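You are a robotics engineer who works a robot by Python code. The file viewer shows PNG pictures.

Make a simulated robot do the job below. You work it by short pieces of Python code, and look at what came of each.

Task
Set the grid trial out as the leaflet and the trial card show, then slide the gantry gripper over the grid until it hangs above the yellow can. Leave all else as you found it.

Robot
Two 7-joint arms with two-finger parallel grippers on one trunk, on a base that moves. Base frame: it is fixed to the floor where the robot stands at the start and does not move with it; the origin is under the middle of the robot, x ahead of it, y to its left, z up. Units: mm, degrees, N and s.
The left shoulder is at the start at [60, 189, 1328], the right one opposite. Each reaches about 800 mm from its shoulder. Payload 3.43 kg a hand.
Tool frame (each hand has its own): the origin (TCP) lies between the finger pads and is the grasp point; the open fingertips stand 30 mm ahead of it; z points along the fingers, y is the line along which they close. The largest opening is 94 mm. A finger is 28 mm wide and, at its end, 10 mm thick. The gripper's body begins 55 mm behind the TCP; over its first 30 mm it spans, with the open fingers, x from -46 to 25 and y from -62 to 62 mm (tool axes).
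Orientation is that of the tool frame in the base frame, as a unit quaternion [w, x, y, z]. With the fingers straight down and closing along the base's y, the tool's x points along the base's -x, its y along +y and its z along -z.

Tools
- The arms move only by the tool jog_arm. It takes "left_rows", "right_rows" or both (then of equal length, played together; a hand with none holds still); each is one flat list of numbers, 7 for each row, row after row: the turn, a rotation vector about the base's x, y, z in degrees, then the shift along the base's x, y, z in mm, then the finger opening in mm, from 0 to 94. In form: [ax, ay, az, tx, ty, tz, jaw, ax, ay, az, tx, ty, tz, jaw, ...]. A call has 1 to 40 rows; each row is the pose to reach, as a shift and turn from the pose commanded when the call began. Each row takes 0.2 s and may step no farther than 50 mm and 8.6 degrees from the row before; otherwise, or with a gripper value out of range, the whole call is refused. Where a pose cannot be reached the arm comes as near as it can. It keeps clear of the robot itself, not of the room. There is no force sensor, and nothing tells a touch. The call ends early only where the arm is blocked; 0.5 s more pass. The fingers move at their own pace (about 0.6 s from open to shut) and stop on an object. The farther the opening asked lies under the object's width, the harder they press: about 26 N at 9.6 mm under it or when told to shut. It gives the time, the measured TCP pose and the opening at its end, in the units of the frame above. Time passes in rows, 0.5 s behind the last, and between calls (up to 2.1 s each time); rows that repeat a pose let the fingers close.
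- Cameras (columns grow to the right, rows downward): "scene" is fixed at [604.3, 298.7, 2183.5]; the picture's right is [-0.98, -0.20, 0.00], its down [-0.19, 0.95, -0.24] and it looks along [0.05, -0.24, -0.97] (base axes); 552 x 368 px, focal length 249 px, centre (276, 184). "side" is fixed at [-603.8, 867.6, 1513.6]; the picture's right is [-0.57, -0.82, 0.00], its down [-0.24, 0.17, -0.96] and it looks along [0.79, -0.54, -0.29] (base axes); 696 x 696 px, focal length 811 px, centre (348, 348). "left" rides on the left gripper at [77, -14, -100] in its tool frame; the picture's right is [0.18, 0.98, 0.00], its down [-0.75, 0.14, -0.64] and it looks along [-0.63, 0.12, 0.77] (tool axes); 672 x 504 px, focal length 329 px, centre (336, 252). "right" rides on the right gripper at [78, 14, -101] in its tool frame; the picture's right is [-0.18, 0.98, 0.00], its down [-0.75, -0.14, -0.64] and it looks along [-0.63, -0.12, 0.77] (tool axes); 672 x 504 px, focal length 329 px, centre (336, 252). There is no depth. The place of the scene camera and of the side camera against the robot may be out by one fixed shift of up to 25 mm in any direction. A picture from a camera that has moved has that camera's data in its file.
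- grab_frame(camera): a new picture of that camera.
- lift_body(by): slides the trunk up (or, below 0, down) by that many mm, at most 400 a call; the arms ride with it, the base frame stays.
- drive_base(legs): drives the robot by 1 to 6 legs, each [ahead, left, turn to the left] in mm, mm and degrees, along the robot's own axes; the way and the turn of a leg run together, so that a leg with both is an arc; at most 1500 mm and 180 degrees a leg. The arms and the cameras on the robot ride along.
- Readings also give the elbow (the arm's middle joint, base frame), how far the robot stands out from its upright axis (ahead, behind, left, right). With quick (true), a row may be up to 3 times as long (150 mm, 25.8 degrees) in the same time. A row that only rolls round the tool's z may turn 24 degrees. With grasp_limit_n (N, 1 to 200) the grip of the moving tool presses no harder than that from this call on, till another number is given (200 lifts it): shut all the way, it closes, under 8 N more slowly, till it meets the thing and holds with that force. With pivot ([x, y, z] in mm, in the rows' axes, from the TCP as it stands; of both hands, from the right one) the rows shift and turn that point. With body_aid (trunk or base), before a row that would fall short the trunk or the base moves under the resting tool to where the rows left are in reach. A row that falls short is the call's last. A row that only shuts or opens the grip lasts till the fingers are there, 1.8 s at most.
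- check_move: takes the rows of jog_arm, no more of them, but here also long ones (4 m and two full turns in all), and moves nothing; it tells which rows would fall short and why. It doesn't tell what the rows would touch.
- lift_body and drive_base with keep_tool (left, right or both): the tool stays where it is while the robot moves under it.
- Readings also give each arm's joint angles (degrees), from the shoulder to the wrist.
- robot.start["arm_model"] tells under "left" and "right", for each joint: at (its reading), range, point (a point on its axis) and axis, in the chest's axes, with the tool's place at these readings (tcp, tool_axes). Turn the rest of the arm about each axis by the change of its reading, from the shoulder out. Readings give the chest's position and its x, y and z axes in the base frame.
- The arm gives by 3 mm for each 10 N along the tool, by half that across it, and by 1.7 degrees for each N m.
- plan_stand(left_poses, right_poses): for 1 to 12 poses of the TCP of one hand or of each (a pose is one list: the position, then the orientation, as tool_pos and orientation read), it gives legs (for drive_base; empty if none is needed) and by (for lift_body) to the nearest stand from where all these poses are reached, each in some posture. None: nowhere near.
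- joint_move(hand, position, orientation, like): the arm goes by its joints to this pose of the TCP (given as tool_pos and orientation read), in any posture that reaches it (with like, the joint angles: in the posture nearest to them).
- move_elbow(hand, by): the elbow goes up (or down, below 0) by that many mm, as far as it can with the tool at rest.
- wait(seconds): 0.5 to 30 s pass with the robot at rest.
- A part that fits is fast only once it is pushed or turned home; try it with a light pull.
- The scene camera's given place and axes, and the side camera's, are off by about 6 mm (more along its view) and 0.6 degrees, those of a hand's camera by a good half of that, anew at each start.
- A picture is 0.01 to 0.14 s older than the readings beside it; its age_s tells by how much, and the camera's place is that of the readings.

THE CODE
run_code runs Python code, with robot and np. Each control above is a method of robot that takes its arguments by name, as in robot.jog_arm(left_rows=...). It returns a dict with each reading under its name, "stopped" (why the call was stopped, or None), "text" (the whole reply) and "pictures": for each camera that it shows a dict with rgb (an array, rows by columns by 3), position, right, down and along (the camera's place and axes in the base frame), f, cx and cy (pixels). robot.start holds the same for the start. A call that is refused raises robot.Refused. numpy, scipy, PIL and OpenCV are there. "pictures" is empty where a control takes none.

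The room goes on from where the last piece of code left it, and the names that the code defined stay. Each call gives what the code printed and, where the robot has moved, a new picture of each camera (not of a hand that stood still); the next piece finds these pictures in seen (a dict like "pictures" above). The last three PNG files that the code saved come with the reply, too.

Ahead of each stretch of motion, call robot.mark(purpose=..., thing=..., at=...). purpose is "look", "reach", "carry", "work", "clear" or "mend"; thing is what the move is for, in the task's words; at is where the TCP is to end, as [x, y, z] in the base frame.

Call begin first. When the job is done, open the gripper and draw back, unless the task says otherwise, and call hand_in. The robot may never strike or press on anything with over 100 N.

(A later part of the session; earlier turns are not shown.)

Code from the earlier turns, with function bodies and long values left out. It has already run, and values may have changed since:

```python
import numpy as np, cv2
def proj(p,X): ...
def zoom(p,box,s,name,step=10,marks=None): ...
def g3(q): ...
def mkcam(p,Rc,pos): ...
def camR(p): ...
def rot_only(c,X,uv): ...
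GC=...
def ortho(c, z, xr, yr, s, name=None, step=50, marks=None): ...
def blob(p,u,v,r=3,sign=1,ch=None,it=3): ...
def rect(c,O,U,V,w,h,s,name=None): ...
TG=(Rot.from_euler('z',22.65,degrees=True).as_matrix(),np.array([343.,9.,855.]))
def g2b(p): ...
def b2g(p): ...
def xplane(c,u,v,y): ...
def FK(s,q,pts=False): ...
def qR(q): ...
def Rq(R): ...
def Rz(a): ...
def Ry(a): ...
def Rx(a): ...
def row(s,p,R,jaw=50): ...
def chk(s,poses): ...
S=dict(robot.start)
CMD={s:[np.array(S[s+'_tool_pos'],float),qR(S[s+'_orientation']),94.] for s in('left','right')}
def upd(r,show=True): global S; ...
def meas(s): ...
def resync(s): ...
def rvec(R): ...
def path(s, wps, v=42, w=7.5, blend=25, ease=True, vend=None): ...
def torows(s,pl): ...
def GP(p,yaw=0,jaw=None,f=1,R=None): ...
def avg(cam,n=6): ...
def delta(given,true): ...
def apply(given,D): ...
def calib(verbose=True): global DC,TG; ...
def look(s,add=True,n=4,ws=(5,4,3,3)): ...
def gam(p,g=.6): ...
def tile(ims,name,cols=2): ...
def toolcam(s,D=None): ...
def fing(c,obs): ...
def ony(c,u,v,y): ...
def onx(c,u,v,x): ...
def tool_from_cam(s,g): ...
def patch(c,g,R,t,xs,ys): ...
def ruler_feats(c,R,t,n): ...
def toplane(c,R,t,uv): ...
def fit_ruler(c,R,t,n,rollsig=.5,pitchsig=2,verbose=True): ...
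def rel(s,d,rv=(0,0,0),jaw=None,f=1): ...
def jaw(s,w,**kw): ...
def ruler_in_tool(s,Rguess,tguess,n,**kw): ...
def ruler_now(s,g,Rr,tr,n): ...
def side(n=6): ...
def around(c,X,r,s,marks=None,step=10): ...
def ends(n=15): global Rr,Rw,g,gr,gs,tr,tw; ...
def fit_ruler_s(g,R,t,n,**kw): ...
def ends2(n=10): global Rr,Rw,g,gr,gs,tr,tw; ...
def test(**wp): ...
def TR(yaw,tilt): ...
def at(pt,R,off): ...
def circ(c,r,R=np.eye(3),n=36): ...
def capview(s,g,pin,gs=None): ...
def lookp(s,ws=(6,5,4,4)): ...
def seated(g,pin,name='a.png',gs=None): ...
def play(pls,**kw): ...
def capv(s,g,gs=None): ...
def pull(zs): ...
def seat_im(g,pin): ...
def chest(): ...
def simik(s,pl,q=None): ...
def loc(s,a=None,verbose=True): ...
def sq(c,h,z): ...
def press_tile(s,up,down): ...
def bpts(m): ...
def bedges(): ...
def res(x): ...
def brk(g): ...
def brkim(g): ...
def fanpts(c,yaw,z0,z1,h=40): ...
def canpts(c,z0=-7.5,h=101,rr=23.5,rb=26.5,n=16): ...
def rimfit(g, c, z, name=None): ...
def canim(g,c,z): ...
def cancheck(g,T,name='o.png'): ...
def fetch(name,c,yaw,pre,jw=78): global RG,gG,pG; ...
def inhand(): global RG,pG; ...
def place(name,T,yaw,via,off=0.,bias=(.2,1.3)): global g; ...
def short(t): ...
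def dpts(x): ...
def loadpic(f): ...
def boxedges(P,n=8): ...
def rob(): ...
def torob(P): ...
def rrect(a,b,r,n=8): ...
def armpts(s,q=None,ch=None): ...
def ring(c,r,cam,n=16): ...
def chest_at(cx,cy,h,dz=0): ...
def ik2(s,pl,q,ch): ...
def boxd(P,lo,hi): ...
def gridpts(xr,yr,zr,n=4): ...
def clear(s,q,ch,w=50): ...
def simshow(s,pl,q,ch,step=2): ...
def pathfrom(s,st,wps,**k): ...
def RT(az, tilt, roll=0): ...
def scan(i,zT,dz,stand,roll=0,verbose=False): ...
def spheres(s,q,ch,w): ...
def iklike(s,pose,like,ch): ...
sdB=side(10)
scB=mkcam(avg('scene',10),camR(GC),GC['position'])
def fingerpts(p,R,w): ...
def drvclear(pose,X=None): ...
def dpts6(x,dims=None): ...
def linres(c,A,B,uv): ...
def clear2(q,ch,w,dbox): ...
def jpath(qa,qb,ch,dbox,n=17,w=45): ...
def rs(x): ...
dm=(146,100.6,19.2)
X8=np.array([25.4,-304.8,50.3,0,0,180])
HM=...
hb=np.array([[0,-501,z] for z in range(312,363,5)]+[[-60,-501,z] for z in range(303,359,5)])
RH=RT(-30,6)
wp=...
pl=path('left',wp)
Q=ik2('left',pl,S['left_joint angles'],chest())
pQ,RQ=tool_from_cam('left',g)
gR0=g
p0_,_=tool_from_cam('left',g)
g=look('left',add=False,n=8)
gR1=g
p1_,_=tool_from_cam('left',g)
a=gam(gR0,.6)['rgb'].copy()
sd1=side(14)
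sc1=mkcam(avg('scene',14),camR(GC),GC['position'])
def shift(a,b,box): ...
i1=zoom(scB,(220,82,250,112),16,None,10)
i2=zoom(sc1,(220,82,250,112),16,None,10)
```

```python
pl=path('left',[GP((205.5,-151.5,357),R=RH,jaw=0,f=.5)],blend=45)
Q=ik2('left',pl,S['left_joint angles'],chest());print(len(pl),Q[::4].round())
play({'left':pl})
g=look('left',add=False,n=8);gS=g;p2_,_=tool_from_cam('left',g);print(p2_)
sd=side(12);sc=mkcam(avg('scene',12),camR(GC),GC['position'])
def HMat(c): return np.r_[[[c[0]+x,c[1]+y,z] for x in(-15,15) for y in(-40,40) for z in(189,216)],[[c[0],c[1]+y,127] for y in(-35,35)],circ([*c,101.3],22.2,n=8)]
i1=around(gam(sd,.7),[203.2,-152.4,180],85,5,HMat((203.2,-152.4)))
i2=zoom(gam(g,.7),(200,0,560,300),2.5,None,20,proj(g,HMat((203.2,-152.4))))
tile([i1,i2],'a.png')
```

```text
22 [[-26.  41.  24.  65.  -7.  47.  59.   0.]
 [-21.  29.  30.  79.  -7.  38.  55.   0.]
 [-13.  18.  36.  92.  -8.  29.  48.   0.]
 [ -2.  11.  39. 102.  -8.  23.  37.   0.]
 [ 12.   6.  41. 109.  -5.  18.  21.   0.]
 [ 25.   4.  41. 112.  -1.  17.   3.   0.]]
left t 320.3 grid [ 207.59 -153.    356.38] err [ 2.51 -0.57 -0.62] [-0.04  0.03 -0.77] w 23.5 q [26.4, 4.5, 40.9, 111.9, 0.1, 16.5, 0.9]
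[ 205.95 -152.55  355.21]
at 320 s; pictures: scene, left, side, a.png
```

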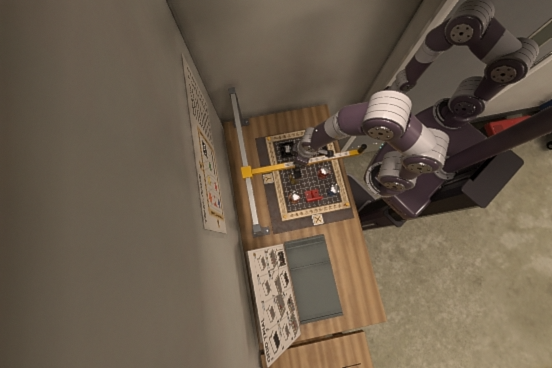

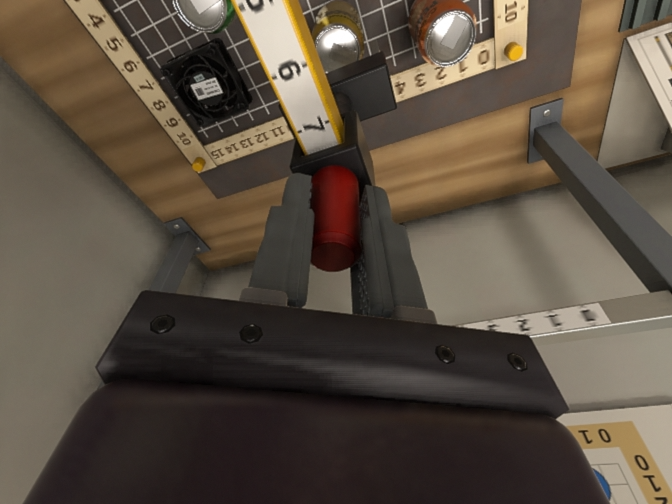

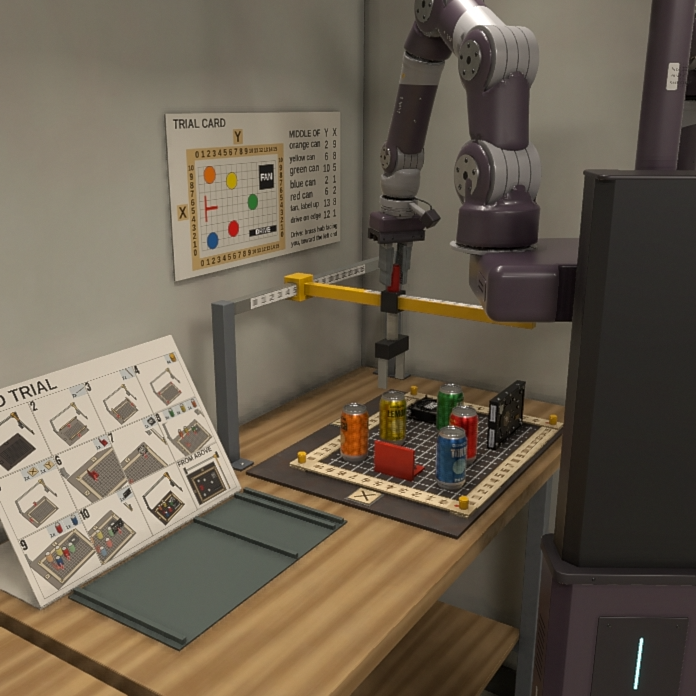

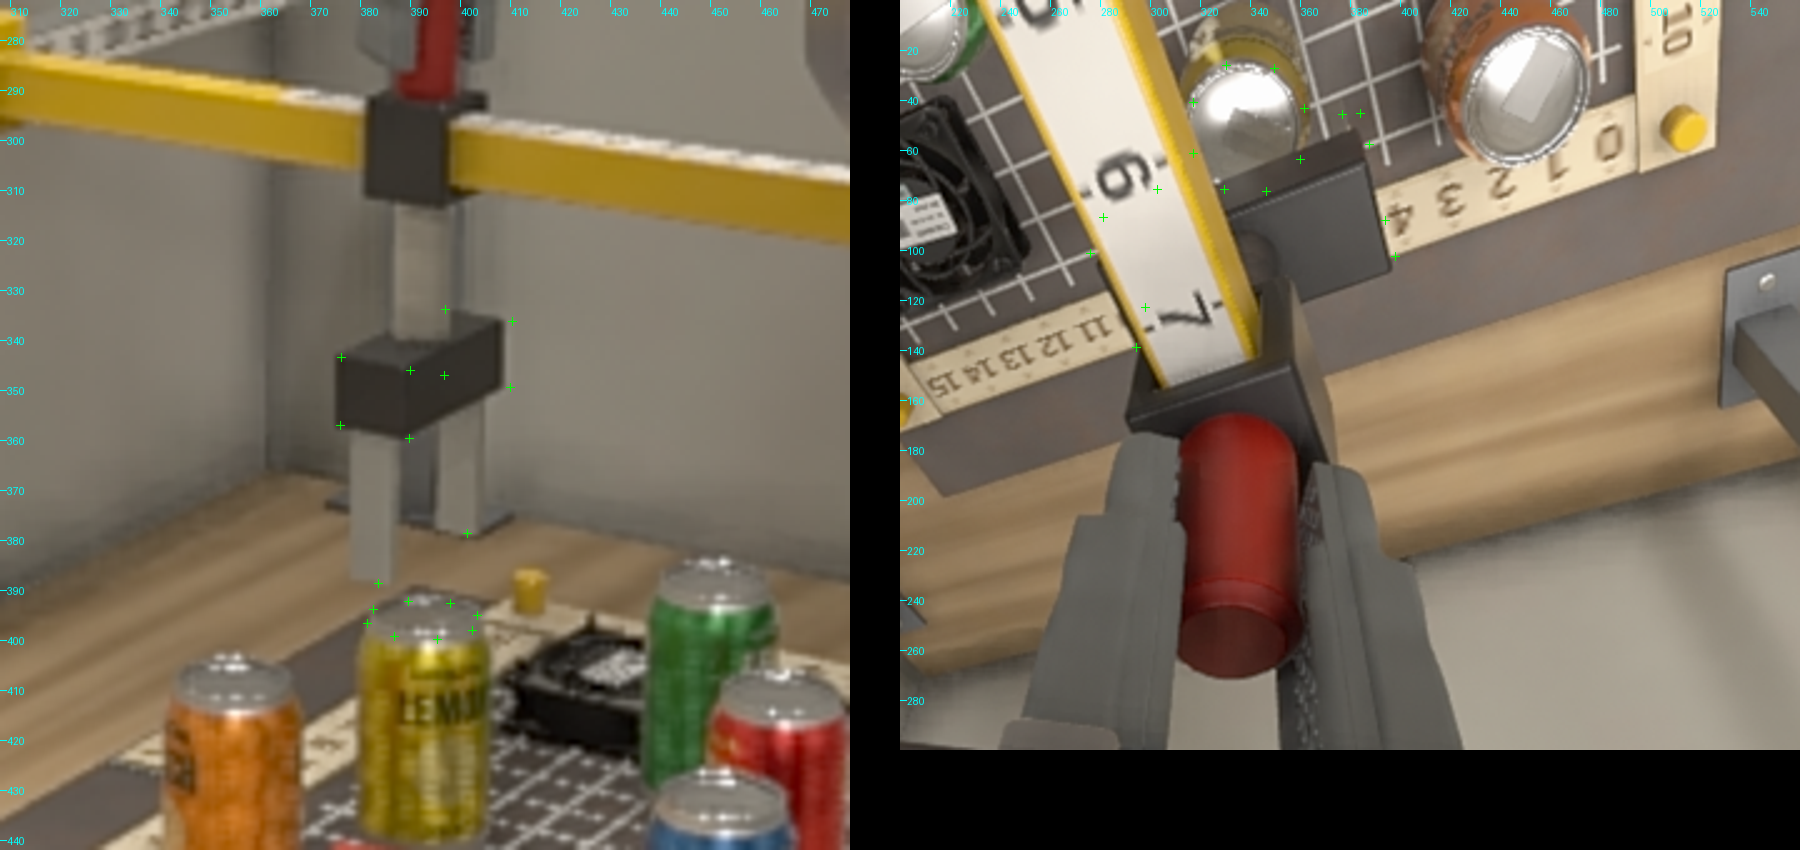

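```python
g=loc('left');print(tool_from_cam('left',g)[0])
g0=look('left',add=False,n=8);print(g['position']-g0['position'],rvec(camR(g)@camR(g0).T))
i1=ortho(gam(g,.7),362,(183,225),(-174,-132),12,None,5,circ([203.2,-152.4,0],8,n=12))
i2=ortho(gam(g,.9),303.5,(140,200),(-174,-132),10,None,5,[[x,y,0] for x in(152.4,177.8) for y in(-142.4,-162.4)])
i3=ortho(gam(g,.9),101.3,(170,236),(-185,-120),8,None,10,circ([203.2,-152.4,0],22.2,n=12))
tile([i1,i2,i3],'a.png',3)
```

```text
loc left 34 0 shift [0.03 0.28 0.92] [ 0.04  0.02 -0.02] med 0.18
[ 205.94 -152.21  356.07]
[0.03 0.28 0.92] [ 0.04  0.02 -0.02]
at 320 s; pictures: a.png
```

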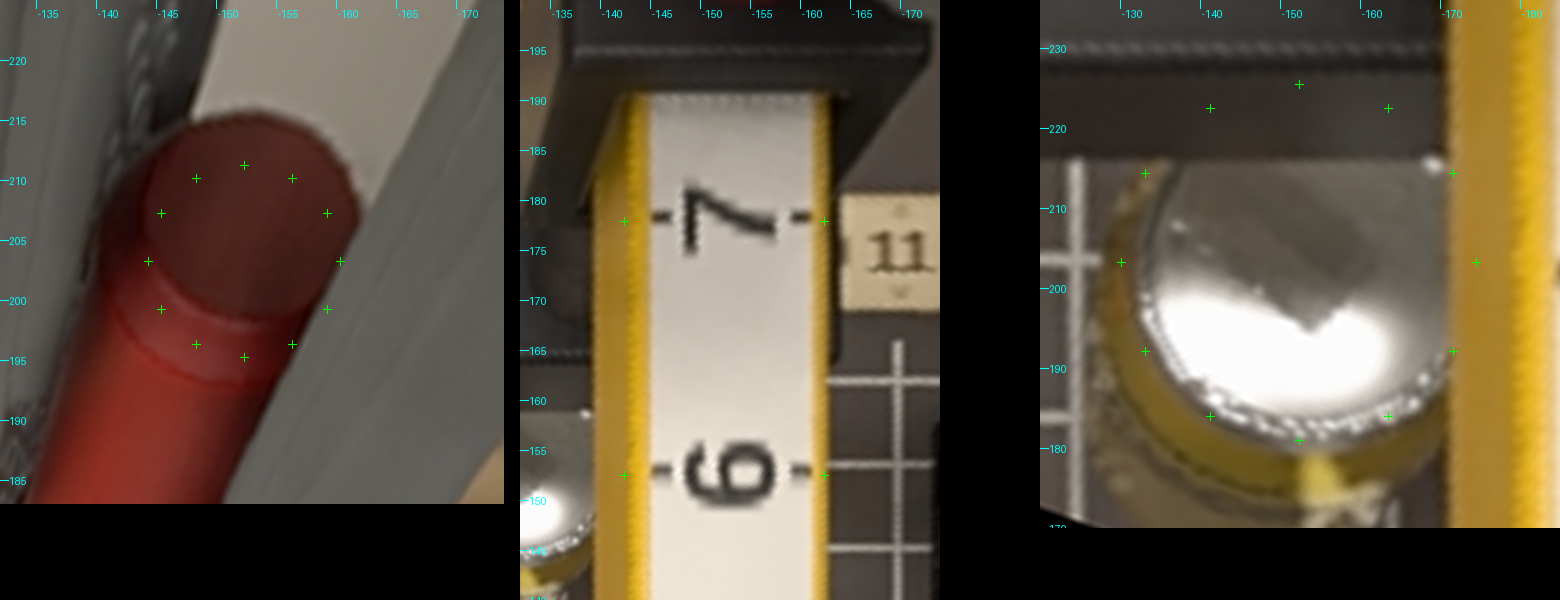

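```python
robot.mark(purpose="work",thing="gantry gripper",at=g2b((202,-153,357)).tolist())
play({'left':[rel('left',np.array([-4.5,-.9,0])*k)[:3] for k in(.4,1)]})
def gcheck():
    g=loc('left');print(tool_from_cam('left',g)[0])
    i1=ortho(gam(g,.7),362,(183,225),(-174,-132),12,None,5,circ([203.2,-152.4,0],8,n=12))
    i2=ortho(gam(g,.9),303.5,(140,200),(-174,-132),10,None,5,[[x,y,0] for x in(152.4,177.8) for y in(-142.4,-162.4)])
    i3=ortho(gam(g,.9),101.3,(170,236),(-185,-120),8,None,10,circ([203.2,-152.4,0],22.2,n=12))
    tile([i1,i2,i3],'a.png',3)
gcheck()
```

```text
left t 321.2 grid [ 202.03 -151.52  357.38] err [0.6  1.21 0.38] [-0.07 -0.2  -0.55] w 23.5 q [25.6, 3.9, 41.1, 112.7, -0.8, 16.2, 2.7]
loc left 39 0 shift [ 0.49  0.02 -0.29] [ 0.03  0.02 -0.02] med 0.23
[ 201.3  -152.03  356.11]
at 321 s; pictures: scene, left, side, a.png
```

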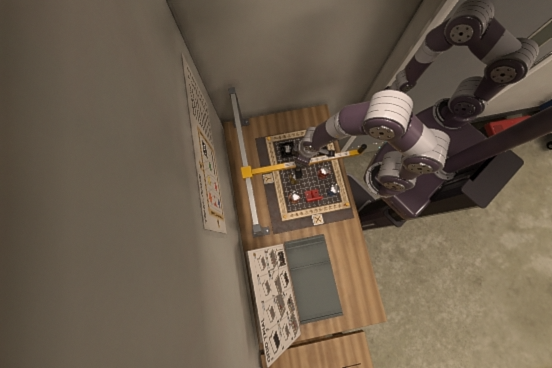

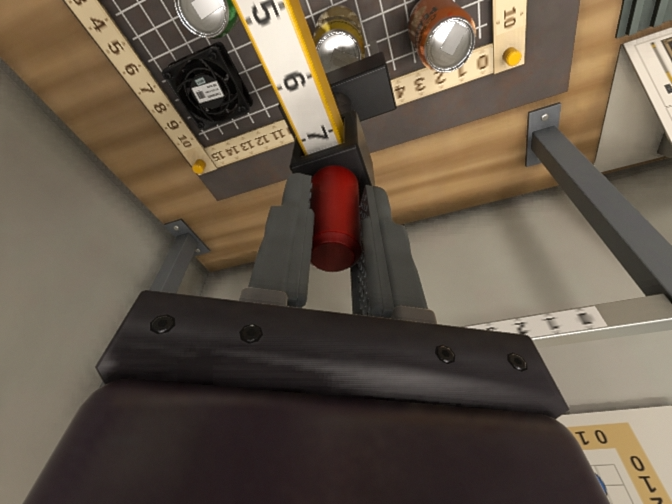

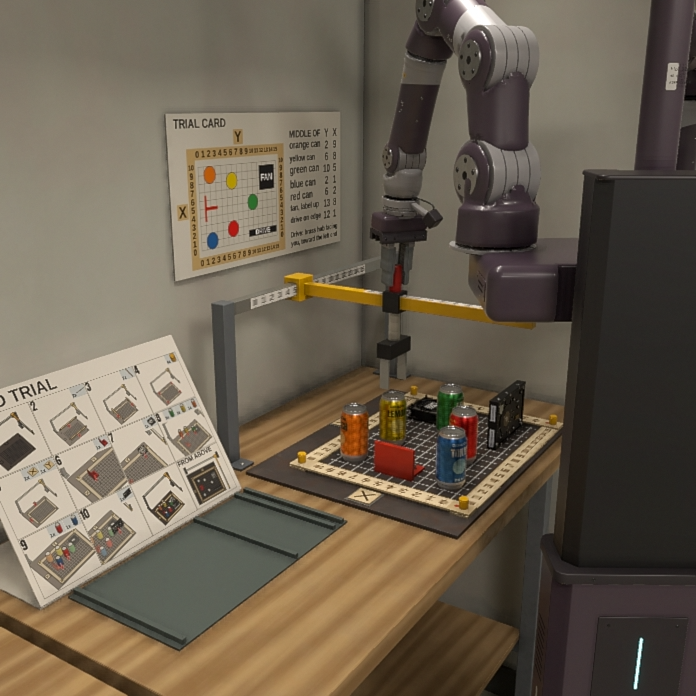

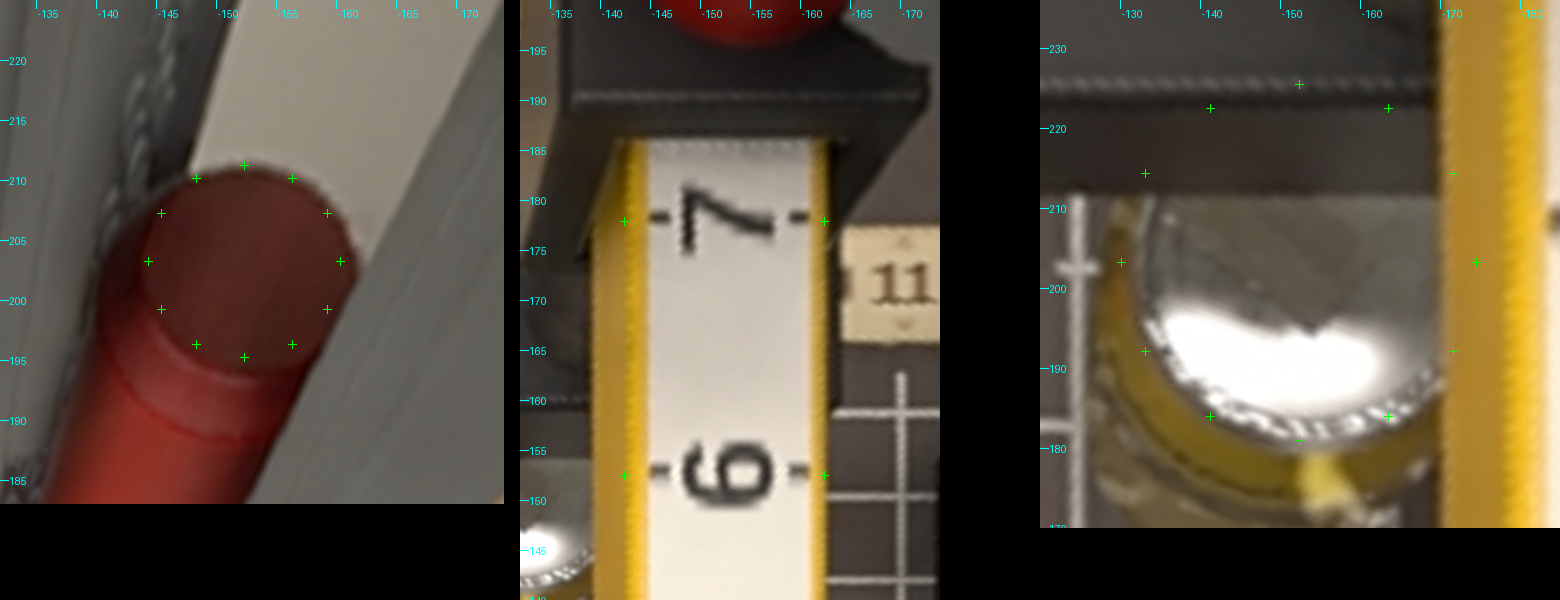

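```python
robot.mark(purpose="clear",thing="gantry gripper",at=g2b((235,-20,450)).tolist())
jaw('left',56)
p=b2g(CMD['left'][0])
play({'left':path('left',[GP((p[0]-2,p[1]+1,425),R=RH,jaw=60),GP((235,-20,450),-10,70)])})
sd=side(14);sc=mkcam(avg('scene',14),camR(GC),GC['position']);g=loc('left');gZ=g
TGT={'orange':(228.6,-50.8),'yellow':(203.2,-152.4),'green':(127,-254),'red':(50.8,-152.4),'blue':(25.4,-50.8)}
m=np.concatenate([circ([*c,101.3],22.2,n=8) for c in TGT.values()]+[HMat((203.2,-152.4)),np.array(list(dpts6(X8,dm).values())),fanpts((203.2,-330.2),0,0,25)])
zoom(gam(sd,.75),(270,260,580,550),4.6,'a.png',50,proj(sd,m))
zoom(gam(sc,.8),(235,115,375,235),9,'b.png',50)
zoom(gam(g,.8),(0,0,672,330),2.4,'c.png',100,proj(g,m))
```

```text
left t 321.7 grid [ 201.83 -151.98  357.48] err [0.6  0.71 0.48] [ 0.05 -0.09 -0.54] w 55.6 q [25.6, 3.9, 41.1, 112.6, -0.8, 16.3, 2.8]
left t 324.2 grid [234.99 -22.28 451.27] err [ 0.88 -2.1   1.27] [-0.36  0.08 -0.22] w 69.8 q [51.7, -2.8, 29.4, 114.4, 0.4, 39.2, -4.2]
loc left 30 0 shift [-0.14 -0.   -0.96] [0.05 0.09 0.02] med 0.43
at 324 s; pictures: scene, left, side, a.png, b.png, c.png
```

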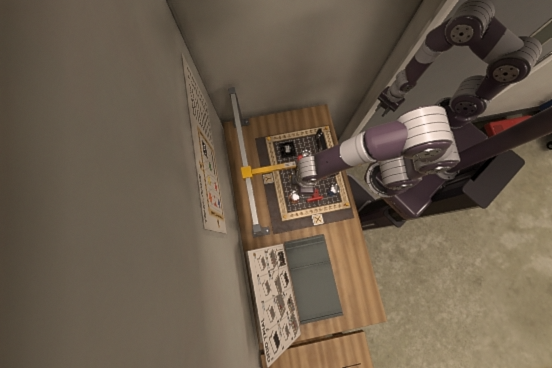

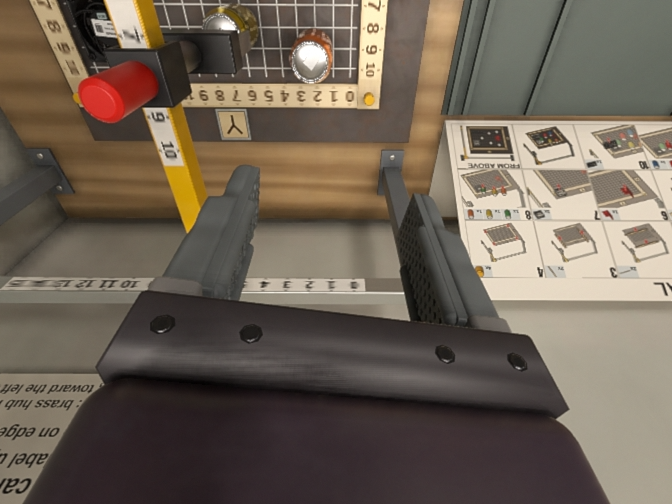

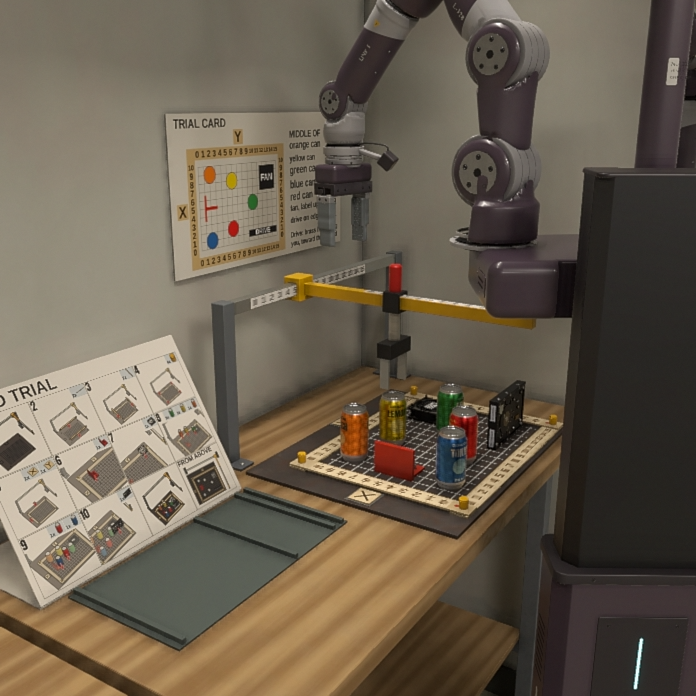

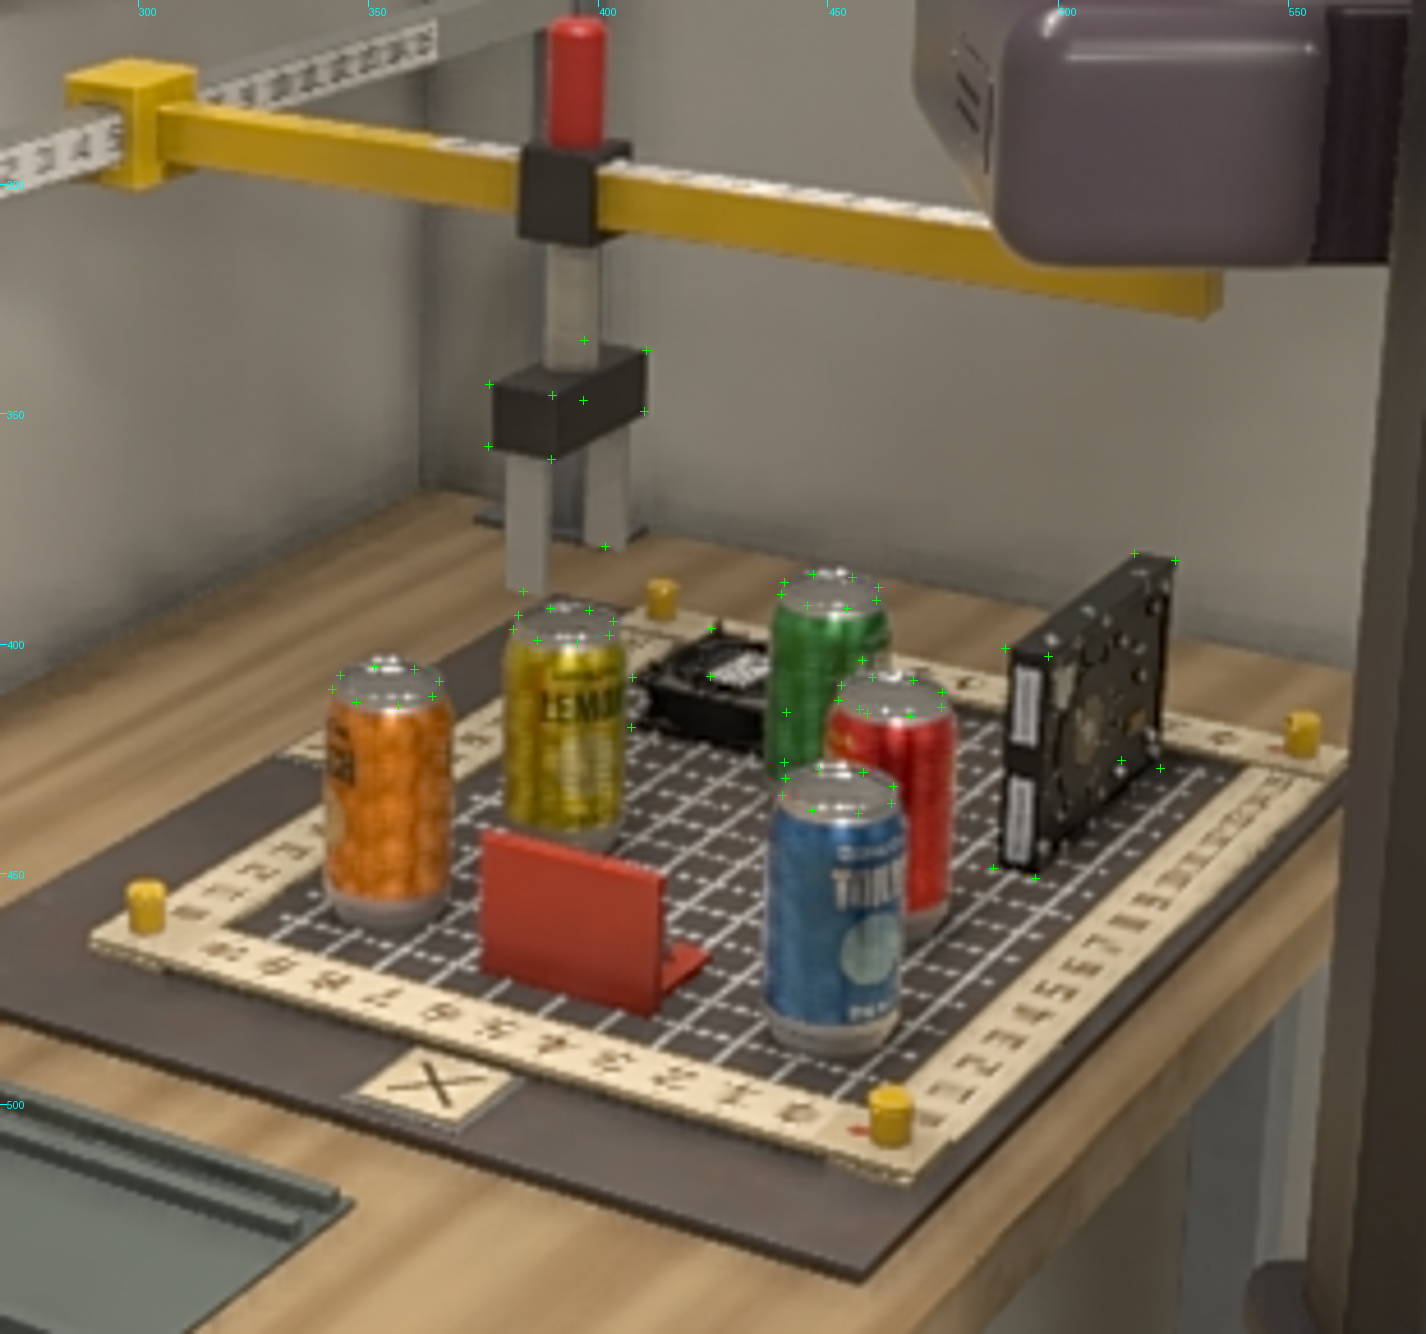

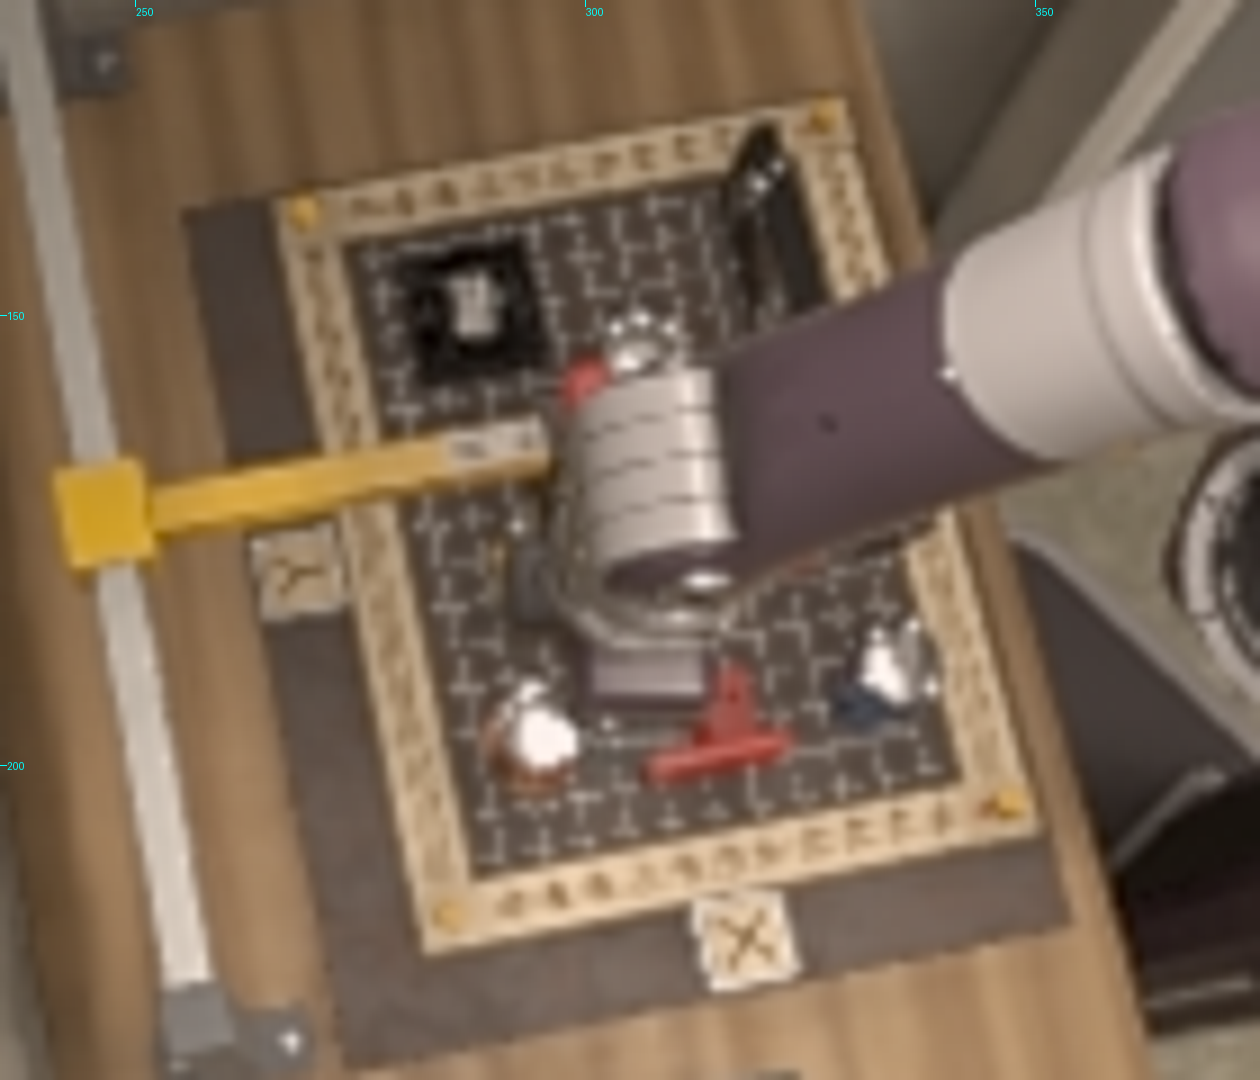

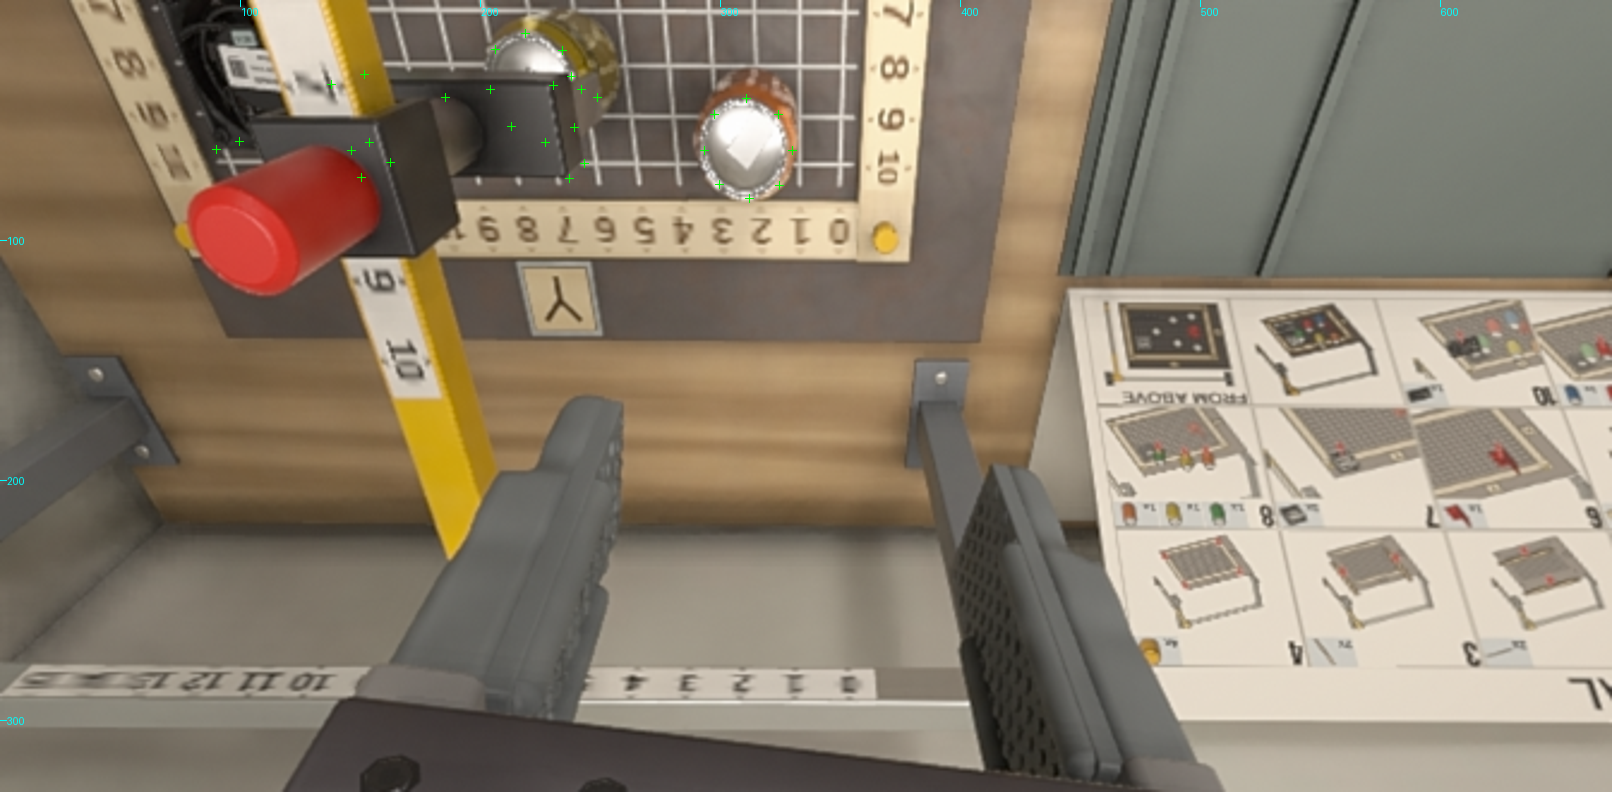

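Request:
hand_in()

```text
Handed in.
```

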